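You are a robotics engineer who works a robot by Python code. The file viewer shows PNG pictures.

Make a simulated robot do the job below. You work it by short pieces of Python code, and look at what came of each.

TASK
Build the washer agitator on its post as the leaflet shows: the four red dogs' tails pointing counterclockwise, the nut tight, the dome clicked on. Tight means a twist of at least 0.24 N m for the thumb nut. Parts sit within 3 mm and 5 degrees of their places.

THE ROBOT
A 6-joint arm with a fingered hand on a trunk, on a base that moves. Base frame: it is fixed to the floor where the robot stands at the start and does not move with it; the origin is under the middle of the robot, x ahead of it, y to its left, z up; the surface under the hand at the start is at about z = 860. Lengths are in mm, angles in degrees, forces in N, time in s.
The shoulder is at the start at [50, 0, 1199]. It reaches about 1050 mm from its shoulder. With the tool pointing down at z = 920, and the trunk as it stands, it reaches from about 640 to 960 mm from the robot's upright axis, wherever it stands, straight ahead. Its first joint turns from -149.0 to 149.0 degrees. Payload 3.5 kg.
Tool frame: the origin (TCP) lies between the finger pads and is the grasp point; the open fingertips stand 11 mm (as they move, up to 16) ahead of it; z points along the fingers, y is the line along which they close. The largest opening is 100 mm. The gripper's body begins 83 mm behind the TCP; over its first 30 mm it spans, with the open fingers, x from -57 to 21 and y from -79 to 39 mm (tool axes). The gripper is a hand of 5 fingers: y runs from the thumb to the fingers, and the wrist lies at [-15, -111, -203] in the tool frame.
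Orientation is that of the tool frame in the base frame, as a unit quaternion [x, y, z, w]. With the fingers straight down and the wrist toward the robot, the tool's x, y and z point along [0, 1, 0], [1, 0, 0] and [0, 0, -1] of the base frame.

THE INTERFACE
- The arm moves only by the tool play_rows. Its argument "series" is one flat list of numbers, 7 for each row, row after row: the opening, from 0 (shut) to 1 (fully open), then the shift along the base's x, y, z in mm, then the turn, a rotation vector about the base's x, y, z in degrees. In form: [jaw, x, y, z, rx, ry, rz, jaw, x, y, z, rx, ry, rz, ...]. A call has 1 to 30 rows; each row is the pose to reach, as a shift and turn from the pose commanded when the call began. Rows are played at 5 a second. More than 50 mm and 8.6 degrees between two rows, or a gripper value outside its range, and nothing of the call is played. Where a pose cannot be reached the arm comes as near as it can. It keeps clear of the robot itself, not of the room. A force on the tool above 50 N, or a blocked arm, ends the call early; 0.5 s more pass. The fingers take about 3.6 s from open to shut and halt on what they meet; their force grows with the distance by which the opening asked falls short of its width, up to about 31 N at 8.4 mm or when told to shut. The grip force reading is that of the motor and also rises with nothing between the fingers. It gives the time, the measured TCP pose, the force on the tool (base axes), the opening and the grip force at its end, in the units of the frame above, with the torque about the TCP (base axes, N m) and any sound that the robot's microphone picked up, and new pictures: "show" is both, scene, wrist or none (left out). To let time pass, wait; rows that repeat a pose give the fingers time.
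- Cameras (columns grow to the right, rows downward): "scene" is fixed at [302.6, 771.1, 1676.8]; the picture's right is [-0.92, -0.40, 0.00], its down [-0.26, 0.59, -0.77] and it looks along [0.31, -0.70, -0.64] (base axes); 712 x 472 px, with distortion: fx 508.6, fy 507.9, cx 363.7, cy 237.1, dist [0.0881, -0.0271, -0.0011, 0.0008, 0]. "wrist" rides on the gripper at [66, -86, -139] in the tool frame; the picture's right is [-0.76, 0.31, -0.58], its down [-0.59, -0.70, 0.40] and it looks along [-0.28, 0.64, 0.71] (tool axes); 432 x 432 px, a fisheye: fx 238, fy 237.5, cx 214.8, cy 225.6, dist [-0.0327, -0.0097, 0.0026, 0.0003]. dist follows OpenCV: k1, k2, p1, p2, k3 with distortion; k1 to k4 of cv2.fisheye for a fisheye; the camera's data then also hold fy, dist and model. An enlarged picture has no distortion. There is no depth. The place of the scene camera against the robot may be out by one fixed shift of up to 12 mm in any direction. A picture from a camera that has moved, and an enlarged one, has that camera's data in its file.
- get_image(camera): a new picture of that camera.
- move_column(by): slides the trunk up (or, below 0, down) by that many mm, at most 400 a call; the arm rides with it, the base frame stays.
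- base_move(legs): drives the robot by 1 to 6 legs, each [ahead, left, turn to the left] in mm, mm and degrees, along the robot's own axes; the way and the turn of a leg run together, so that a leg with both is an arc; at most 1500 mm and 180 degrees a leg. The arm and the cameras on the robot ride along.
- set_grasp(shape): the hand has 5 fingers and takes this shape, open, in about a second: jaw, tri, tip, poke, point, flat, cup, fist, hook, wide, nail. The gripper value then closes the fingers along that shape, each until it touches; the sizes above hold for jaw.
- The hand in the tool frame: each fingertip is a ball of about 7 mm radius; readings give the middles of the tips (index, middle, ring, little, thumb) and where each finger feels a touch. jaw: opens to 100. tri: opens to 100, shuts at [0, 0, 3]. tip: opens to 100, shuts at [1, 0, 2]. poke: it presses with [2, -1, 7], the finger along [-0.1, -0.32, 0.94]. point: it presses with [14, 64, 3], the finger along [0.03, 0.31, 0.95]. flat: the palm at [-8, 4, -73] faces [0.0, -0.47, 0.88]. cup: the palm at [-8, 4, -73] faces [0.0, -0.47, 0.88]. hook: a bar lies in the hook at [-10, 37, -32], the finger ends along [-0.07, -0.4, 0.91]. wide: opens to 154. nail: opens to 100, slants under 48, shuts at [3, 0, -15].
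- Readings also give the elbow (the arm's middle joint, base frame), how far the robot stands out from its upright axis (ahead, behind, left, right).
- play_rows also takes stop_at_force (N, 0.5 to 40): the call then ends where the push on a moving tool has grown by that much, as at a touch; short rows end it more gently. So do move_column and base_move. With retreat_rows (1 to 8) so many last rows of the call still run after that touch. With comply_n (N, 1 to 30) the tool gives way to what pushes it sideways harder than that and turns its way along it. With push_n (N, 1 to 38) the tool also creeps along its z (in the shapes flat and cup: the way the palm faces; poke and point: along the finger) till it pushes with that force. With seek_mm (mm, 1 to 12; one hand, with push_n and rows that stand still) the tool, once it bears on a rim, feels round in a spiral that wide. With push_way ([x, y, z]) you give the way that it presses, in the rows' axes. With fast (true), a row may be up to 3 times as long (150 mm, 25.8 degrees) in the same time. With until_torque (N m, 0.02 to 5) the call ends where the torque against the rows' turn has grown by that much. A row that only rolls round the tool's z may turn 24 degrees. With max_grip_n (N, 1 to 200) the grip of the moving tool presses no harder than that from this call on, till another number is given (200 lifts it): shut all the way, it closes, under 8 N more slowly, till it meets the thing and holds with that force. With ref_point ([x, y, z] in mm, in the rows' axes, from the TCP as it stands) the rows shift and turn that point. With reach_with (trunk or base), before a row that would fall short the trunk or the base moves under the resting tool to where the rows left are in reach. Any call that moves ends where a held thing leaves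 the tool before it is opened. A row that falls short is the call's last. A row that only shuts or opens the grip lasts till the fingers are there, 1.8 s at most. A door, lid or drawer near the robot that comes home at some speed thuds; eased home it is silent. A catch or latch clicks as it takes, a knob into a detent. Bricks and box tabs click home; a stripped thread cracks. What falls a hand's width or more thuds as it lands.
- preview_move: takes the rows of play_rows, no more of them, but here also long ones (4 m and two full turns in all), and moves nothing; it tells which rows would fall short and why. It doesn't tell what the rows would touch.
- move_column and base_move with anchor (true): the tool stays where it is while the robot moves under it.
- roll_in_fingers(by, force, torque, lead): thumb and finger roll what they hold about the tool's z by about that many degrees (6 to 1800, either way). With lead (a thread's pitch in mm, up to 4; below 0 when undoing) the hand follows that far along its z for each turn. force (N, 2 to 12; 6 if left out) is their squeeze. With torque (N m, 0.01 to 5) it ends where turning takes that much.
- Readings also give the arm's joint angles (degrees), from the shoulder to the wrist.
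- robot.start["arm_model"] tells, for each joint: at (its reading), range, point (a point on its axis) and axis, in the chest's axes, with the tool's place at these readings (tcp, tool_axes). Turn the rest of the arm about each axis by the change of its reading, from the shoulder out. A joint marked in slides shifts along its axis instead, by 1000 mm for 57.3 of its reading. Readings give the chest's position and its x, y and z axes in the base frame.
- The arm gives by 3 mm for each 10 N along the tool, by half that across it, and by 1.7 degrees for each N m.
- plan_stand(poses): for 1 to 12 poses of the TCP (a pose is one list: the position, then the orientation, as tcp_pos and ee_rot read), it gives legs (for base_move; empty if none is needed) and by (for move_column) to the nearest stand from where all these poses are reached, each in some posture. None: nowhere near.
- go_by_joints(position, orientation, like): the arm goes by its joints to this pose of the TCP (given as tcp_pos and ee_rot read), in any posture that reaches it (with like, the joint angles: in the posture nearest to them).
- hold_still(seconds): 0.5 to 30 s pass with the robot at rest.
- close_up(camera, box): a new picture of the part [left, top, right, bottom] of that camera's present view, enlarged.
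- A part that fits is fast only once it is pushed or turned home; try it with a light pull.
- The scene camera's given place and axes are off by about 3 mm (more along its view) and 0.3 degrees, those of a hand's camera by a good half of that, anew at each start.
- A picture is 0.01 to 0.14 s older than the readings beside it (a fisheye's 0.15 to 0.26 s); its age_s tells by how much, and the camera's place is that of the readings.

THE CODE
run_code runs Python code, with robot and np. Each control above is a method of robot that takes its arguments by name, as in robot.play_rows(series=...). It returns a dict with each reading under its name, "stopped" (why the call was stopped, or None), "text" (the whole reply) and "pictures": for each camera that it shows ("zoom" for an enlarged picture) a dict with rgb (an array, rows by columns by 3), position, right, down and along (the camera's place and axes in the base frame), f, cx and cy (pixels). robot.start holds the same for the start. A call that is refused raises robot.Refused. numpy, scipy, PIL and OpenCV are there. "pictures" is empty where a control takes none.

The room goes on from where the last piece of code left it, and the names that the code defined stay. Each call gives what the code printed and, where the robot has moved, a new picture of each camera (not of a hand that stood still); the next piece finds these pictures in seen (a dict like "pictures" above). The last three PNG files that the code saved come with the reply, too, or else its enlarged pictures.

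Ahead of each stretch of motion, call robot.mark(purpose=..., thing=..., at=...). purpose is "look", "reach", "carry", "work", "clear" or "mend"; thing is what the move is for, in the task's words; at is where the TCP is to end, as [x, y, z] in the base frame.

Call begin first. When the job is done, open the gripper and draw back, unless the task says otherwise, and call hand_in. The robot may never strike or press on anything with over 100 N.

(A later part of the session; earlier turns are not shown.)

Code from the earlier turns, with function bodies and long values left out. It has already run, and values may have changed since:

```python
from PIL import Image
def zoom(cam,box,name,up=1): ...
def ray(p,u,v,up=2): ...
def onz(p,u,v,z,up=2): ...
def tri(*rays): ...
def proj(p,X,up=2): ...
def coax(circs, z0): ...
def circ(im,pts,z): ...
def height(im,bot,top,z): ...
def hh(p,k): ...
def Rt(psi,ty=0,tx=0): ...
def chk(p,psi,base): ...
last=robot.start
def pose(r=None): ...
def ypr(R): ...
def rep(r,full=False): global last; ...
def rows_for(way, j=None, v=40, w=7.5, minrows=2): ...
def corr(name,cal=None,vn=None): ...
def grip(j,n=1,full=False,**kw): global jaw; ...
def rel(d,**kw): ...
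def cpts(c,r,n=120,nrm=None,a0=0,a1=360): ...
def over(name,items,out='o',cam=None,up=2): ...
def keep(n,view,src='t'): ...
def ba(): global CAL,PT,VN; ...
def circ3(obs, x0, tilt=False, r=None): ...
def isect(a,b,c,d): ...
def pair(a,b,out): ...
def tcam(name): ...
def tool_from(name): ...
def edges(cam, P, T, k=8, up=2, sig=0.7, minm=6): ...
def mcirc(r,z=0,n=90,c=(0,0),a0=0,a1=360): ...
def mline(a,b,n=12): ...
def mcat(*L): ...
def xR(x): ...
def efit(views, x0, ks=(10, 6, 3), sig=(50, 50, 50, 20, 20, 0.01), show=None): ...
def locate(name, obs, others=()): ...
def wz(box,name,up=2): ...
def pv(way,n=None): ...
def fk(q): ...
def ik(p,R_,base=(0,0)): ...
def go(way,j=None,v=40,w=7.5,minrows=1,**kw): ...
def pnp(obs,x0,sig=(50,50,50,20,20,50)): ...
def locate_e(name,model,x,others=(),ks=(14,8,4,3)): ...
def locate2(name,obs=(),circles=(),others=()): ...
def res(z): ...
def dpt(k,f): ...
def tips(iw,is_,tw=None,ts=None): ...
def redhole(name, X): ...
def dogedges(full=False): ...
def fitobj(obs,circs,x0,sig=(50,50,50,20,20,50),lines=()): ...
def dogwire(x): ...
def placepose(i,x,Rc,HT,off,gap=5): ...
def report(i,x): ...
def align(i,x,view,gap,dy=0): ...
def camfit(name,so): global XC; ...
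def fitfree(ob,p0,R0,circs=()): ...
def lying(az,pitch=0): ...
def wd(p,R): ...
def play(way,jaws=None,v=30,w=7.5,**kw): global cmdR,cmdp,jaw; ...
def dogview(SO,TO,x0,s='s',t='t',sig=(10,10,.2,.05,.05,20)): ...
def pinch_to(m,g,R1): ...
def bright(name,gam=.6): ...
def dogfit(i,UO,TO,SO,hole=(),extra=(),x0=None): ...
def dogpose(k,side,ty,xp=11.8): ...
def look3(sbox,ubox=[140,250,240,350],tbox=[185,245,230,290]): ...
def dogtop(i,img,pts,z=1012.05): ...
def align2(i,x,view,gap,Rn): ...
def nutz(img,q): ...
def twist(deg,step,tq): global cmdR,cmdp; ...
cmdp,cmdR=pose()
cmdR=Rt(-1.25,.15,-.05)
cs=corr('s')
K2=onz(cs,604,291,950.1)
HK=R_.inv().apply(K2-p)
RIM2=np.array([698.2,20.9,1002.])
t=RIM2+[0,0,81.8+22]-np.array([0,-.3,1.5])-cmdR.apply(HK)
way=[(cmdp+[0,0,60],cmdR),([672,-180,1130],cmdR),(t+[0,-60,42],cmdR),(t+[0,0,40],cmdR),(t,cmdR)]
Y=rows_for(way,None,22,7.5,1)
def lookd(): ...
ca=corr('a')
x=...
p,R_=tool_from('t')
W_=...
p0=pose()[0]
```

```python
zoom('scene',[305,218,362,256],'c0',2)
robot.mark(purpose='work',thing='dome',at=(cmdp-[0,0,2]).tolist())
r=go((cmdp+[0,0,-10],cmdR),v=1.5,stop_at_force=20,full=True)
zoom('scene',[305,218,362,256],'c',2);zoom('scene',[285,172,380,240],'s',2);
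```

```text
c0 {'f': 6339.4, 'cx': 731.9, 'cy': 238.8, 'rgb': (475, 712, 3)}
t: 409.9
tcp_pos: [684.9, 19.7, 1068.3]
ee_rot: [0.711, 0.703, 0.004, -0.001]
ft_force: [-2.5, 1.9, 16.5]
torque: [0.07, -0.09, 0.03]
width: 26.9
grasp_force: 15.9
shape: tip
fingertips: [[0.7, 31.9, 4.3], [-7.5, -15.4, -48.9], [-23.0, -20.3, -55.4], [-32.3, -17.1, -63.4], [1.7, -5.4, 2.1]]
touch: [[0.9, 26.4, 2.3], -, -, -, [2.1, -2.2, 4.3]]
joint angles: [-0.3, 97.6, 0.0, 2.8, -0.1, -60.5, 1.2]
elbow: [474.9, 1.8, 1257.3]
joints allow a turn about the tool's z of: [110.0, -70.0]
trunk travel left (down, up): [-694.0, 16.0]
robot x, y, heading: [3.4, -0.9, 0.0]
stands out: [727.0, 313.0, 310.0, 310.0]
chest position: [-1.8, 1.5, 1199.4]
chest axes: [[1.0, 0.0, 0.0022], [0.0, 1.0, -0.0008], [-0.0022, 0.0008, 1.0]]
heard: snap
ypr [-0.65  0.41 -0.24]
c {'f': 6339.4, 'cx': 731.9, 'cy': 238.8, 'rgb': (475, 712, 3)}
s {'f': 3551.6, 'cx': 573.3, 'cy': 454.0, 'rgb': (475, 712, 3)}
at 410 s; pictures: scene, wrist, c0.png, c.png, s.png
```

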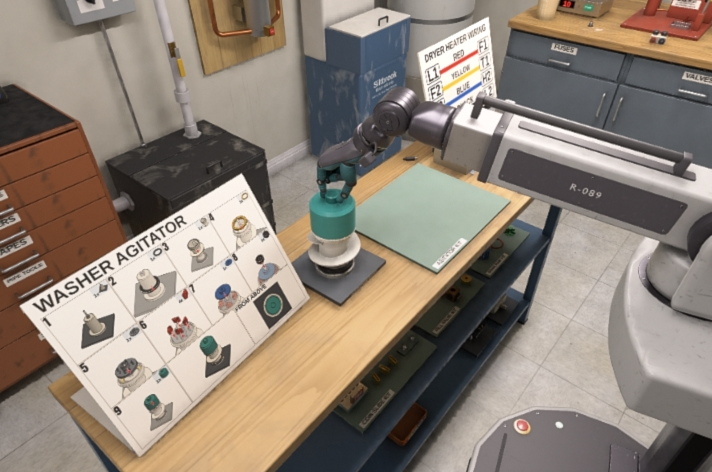

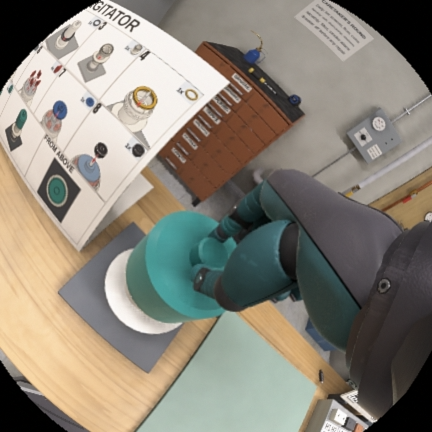

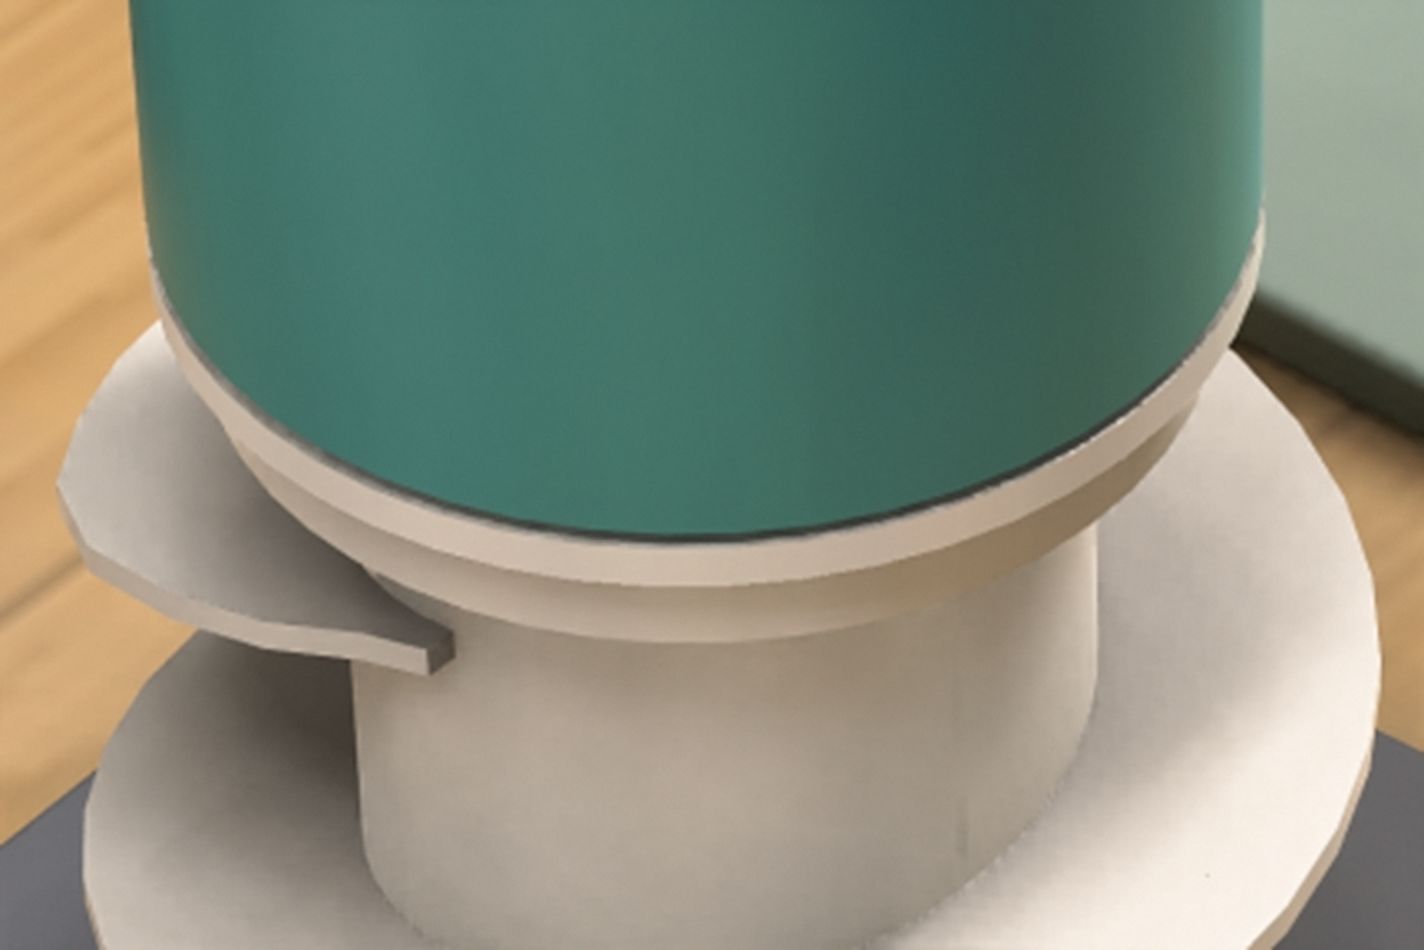

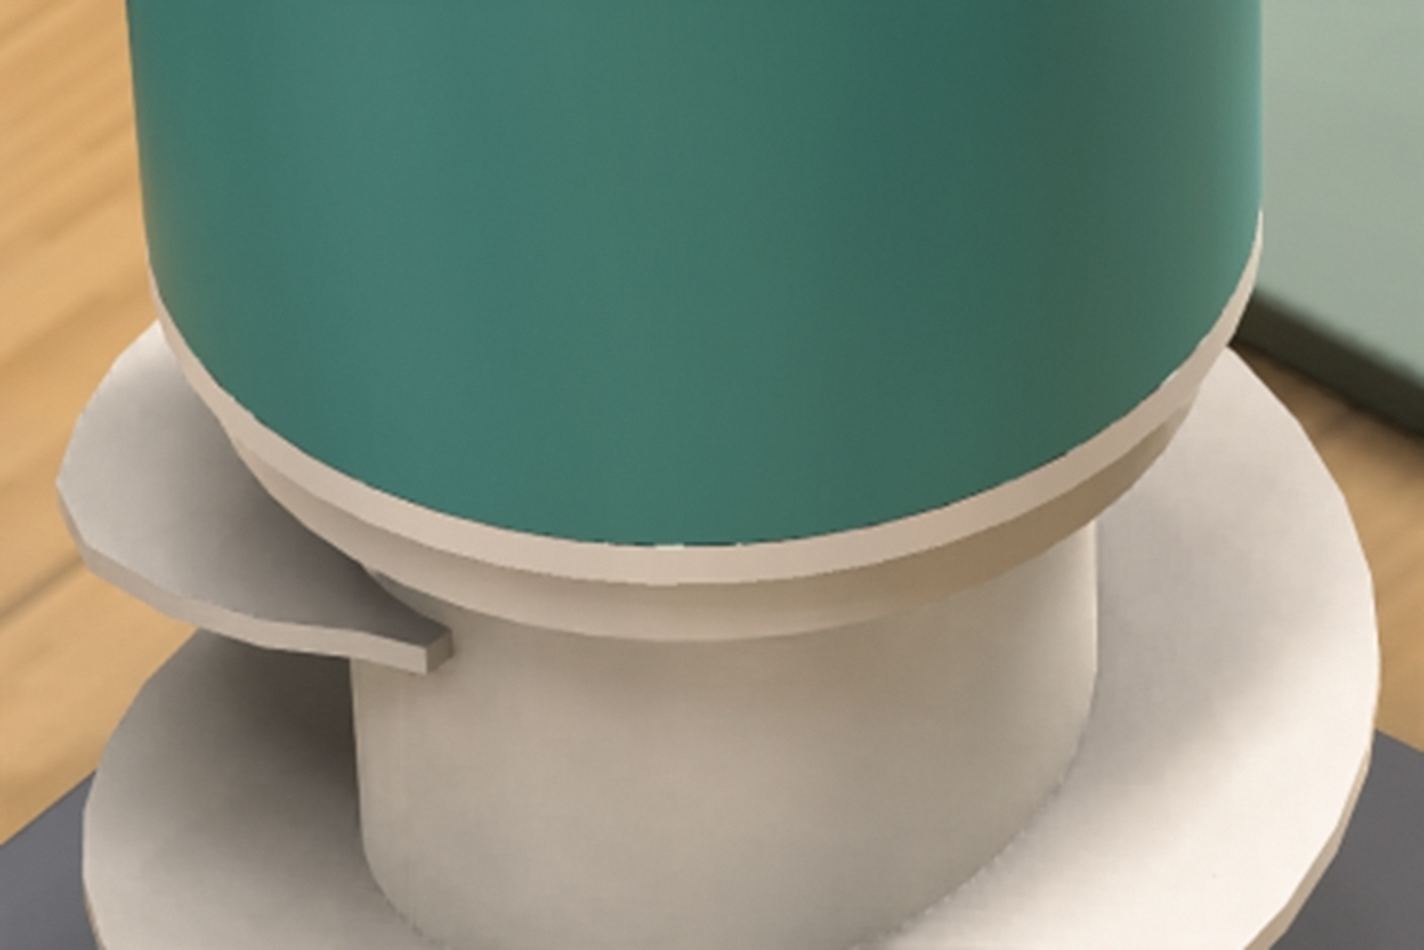

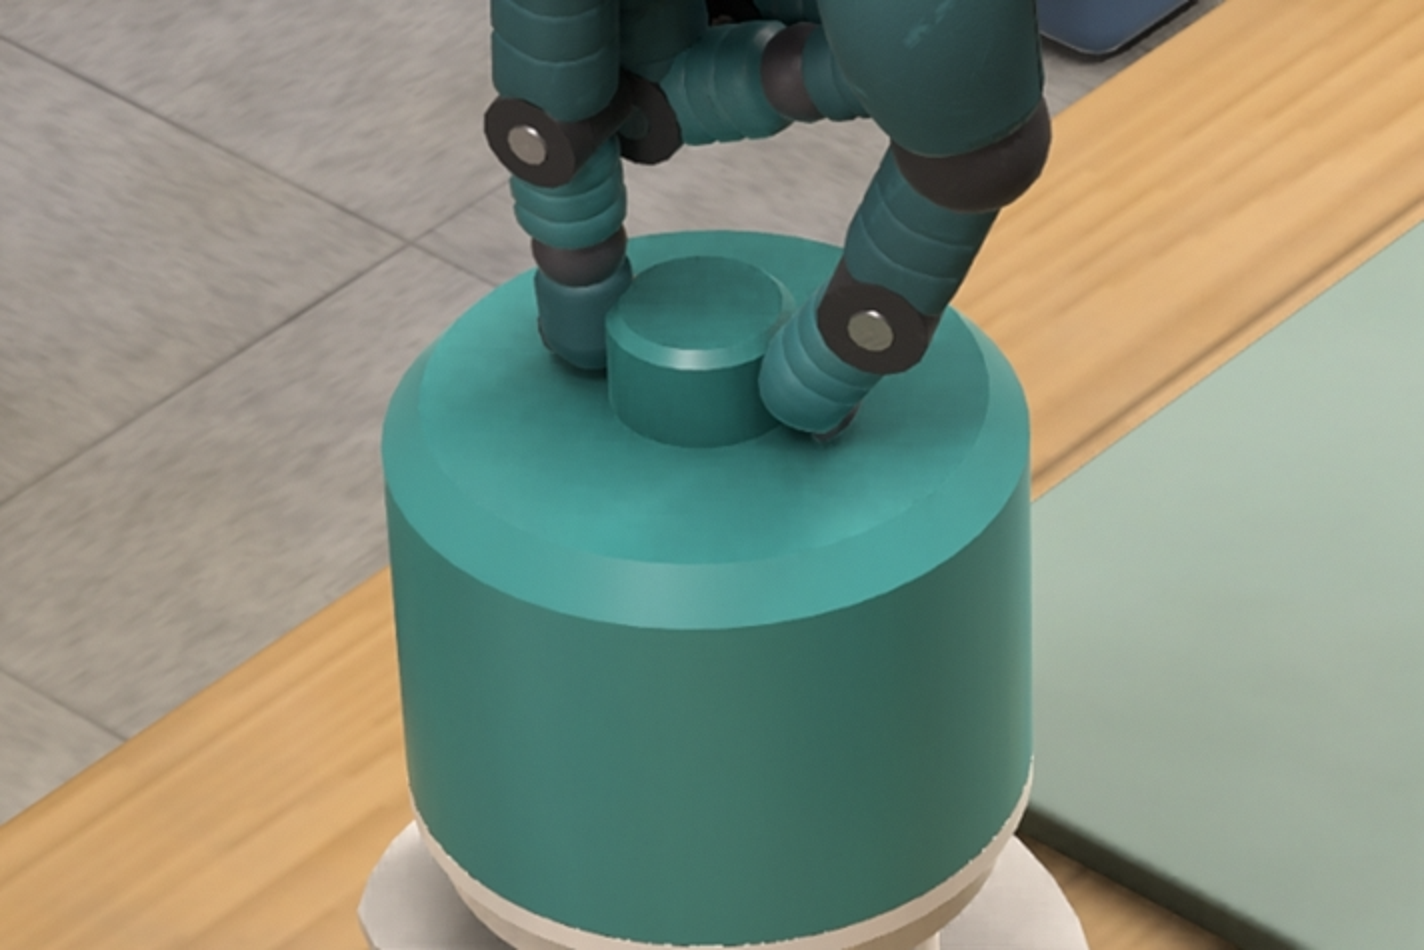

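```python
robot.mark(purpose='work',thing='dome',at=(pose()[0]+[0,0,1]).tolist())
r=go((cmdp+[0,0,10],cmdR),v=2.5,minrows=8)
zoom('scene',[305,218,362,256],'c',2);
```

```text
t 411.6 p [ 684.5   18.1 1069.9] ypr [-0.65  0.4   0.25] F [-0.3  0.5 -2.3] T [-0.03  0.04  0.01] w 26.2 g 15.8 stop None {'mean force': [0.14, 0.41, -1.76], 'touch': [[1.7, 26.2, 2.3], None, None, None, [0.2, -0.2, 1.1]], "joints allow a turn about the tool's z of": [110.0, -70.0]}
c {'f': 6339.4, 'cx': 731.9, 'cy': 238.8, 'rgb': (475, 712, 3)}
at 412 s; pictures: scene, wrist, c.png
```

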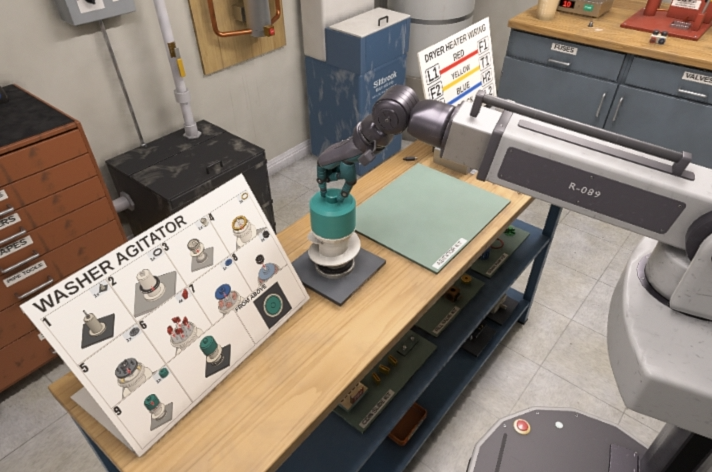

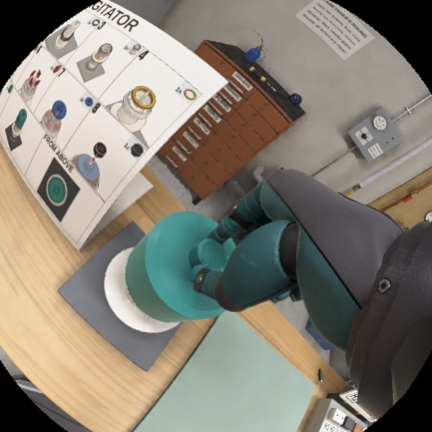

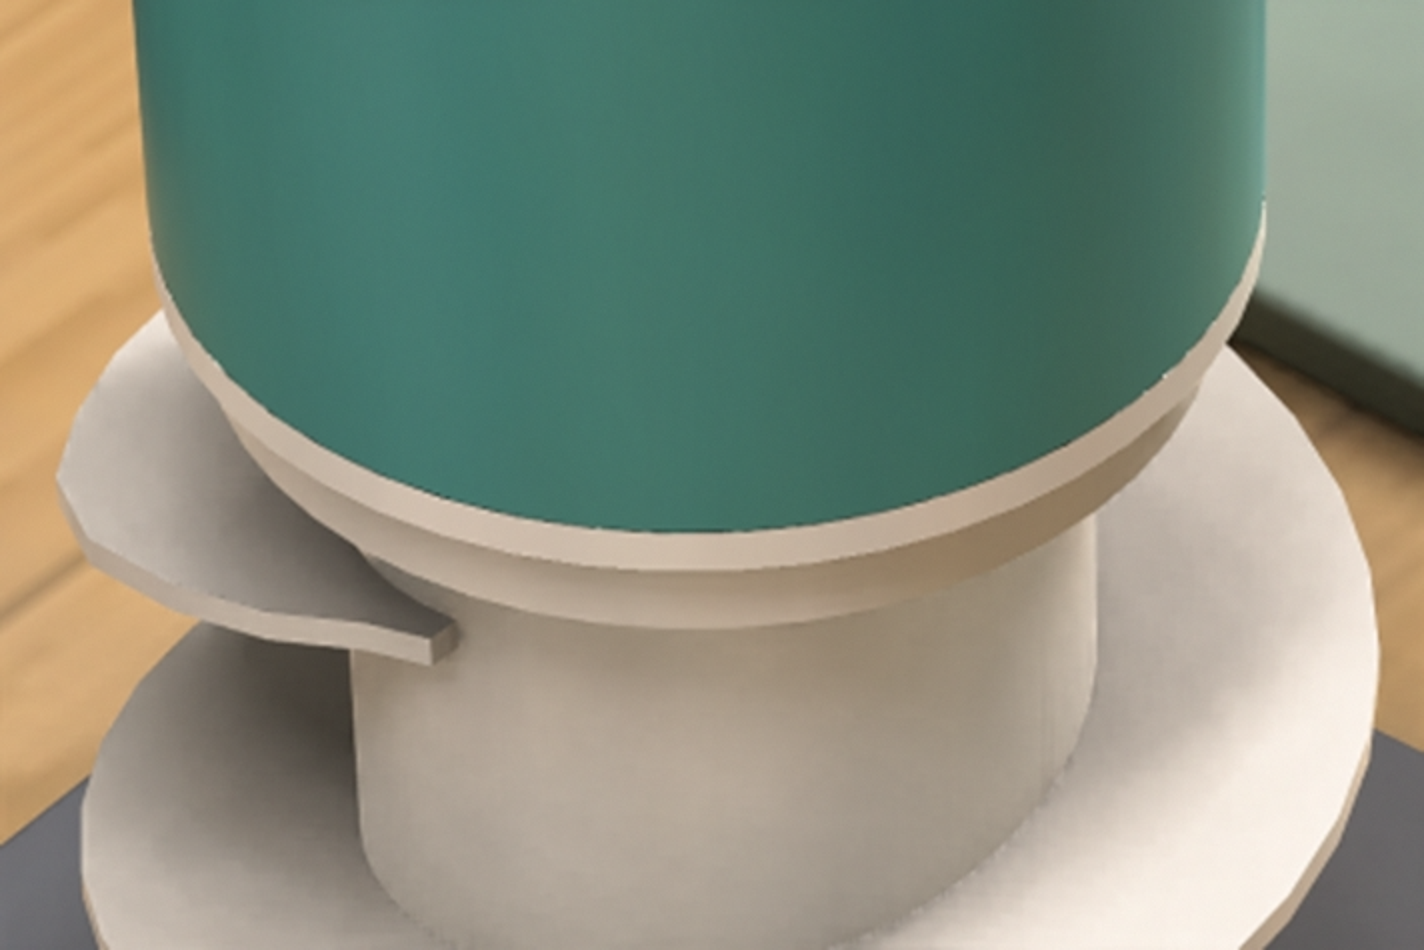

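```python
robot.mark(purpose='clear',thing='dome',at=(cmdp+[-15,-70,90]).tolist())
r=robot.play_rows(series=[0,0,0,-1.8,0,0,0]+[.64,0,0,-1.8,0,0,0]*2);rep(r);cmdp=cmdp+[0,0,-1.8];jaw=.64;print(r['fingertips'])
if not r.get('touch') and r['fingertips'][0][1]>35:
    play([(cmdp+[4,0,45],cmdR),(cmdp+[-15,-70,90],cmdR)],v=22)
zoom('scene',[275,188,395,300],'a',2);zoom('scene',[305,218,362,256],'c',2)
sc=robot.get_image(camera='scene')['pictures']['scene'];Image.fromarray(sc['rgb']).resize((1424,944),Image.BICUBIC).save('full.png')
```

```text
t 413.7 p [ 685.3   18.3 1068.3] ypr [-0.65  0.4   0.25] F [ 0.4 -0.2 -0.8] T [-0.03  0.02 -0.03] w 76.4 g 0.0 stop None {'mean force': [-0.38, 0.06, -0.03], "joints allow a turn about the tool's z of": [110.0, -70.0]}
[[0.9, 45.5, 1.8], [-8.5, -11.7, -32.8], [-23.8, -17.3, -41.4], [-33.2, -14.6, -50.7], [0.0, -40.1, 2.6]]
t 416.0 p [ 670.4  -51.7 1157.3] ypr [-0.65  0.49  0.16] F [ 0.3 -0.2  1. ] T [0.   0.01 0.  ] w 59.7 g 0.0 stop None {"joints allow a turn about the tool's z of": [100.0, -50.0]}
a {'f': 2155.2, 'cx': 477.2, 'cy': 208.1, 'rgb': (475, 712, 3)}
c {'f': 6339.4, 'cx': 731.9, 'cy': 238.8, 'rgb': (475, 712, 3)}
at 416 s; pictures: scene, wrist, a.png, c.png, full.png
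```

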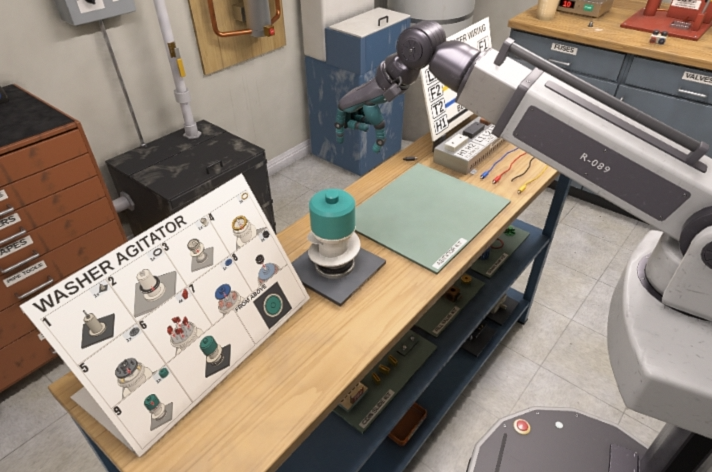

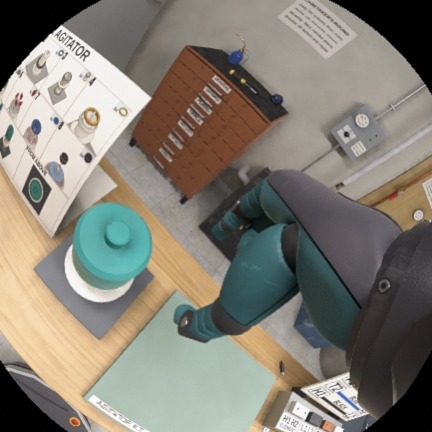

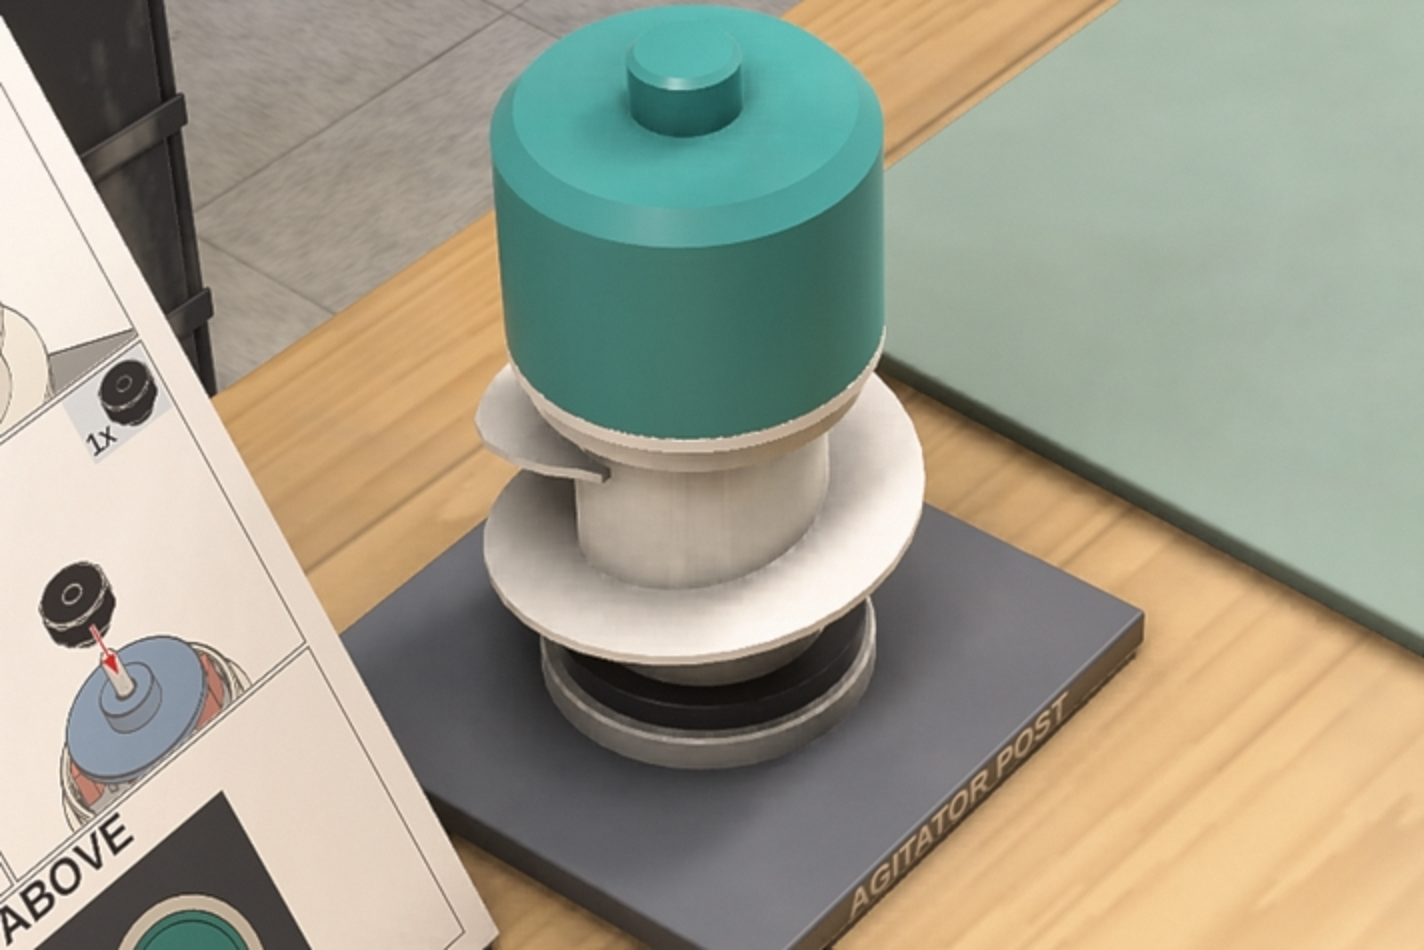

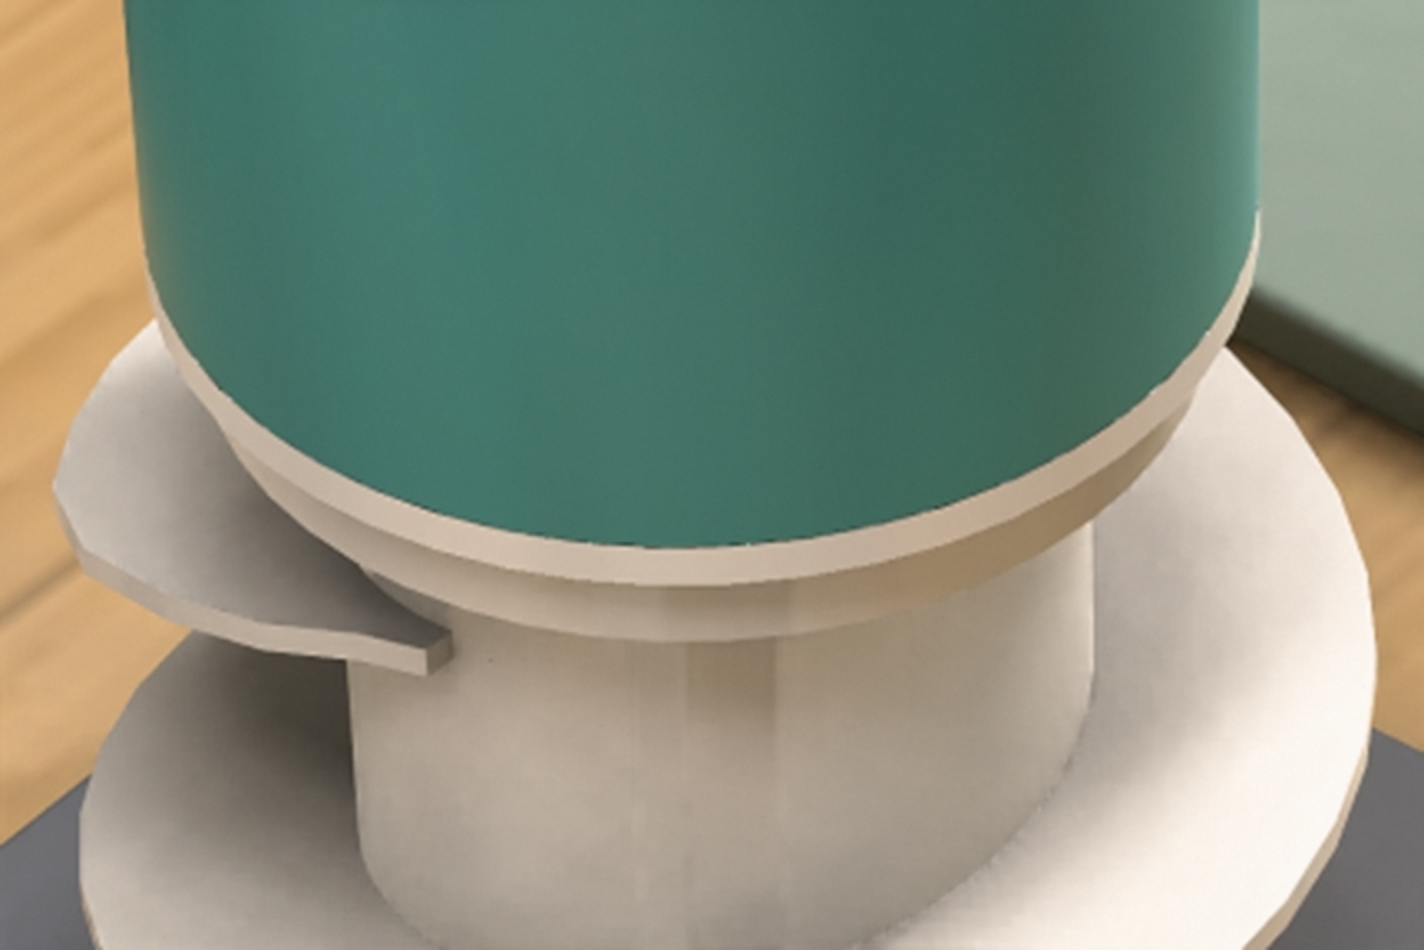

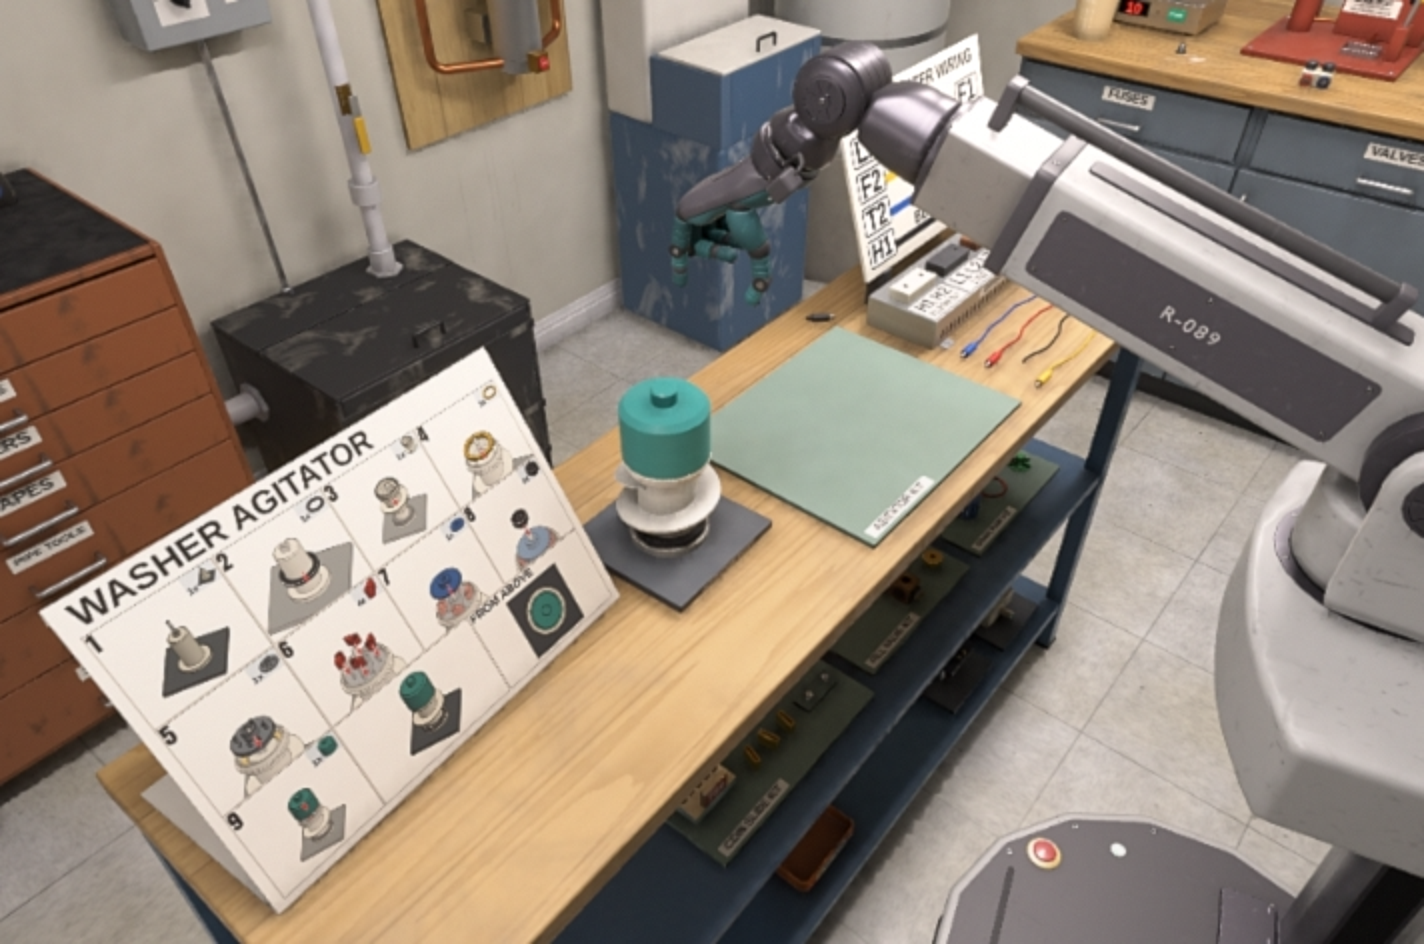

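Request:
hand_in()

```text
Handed in.
```

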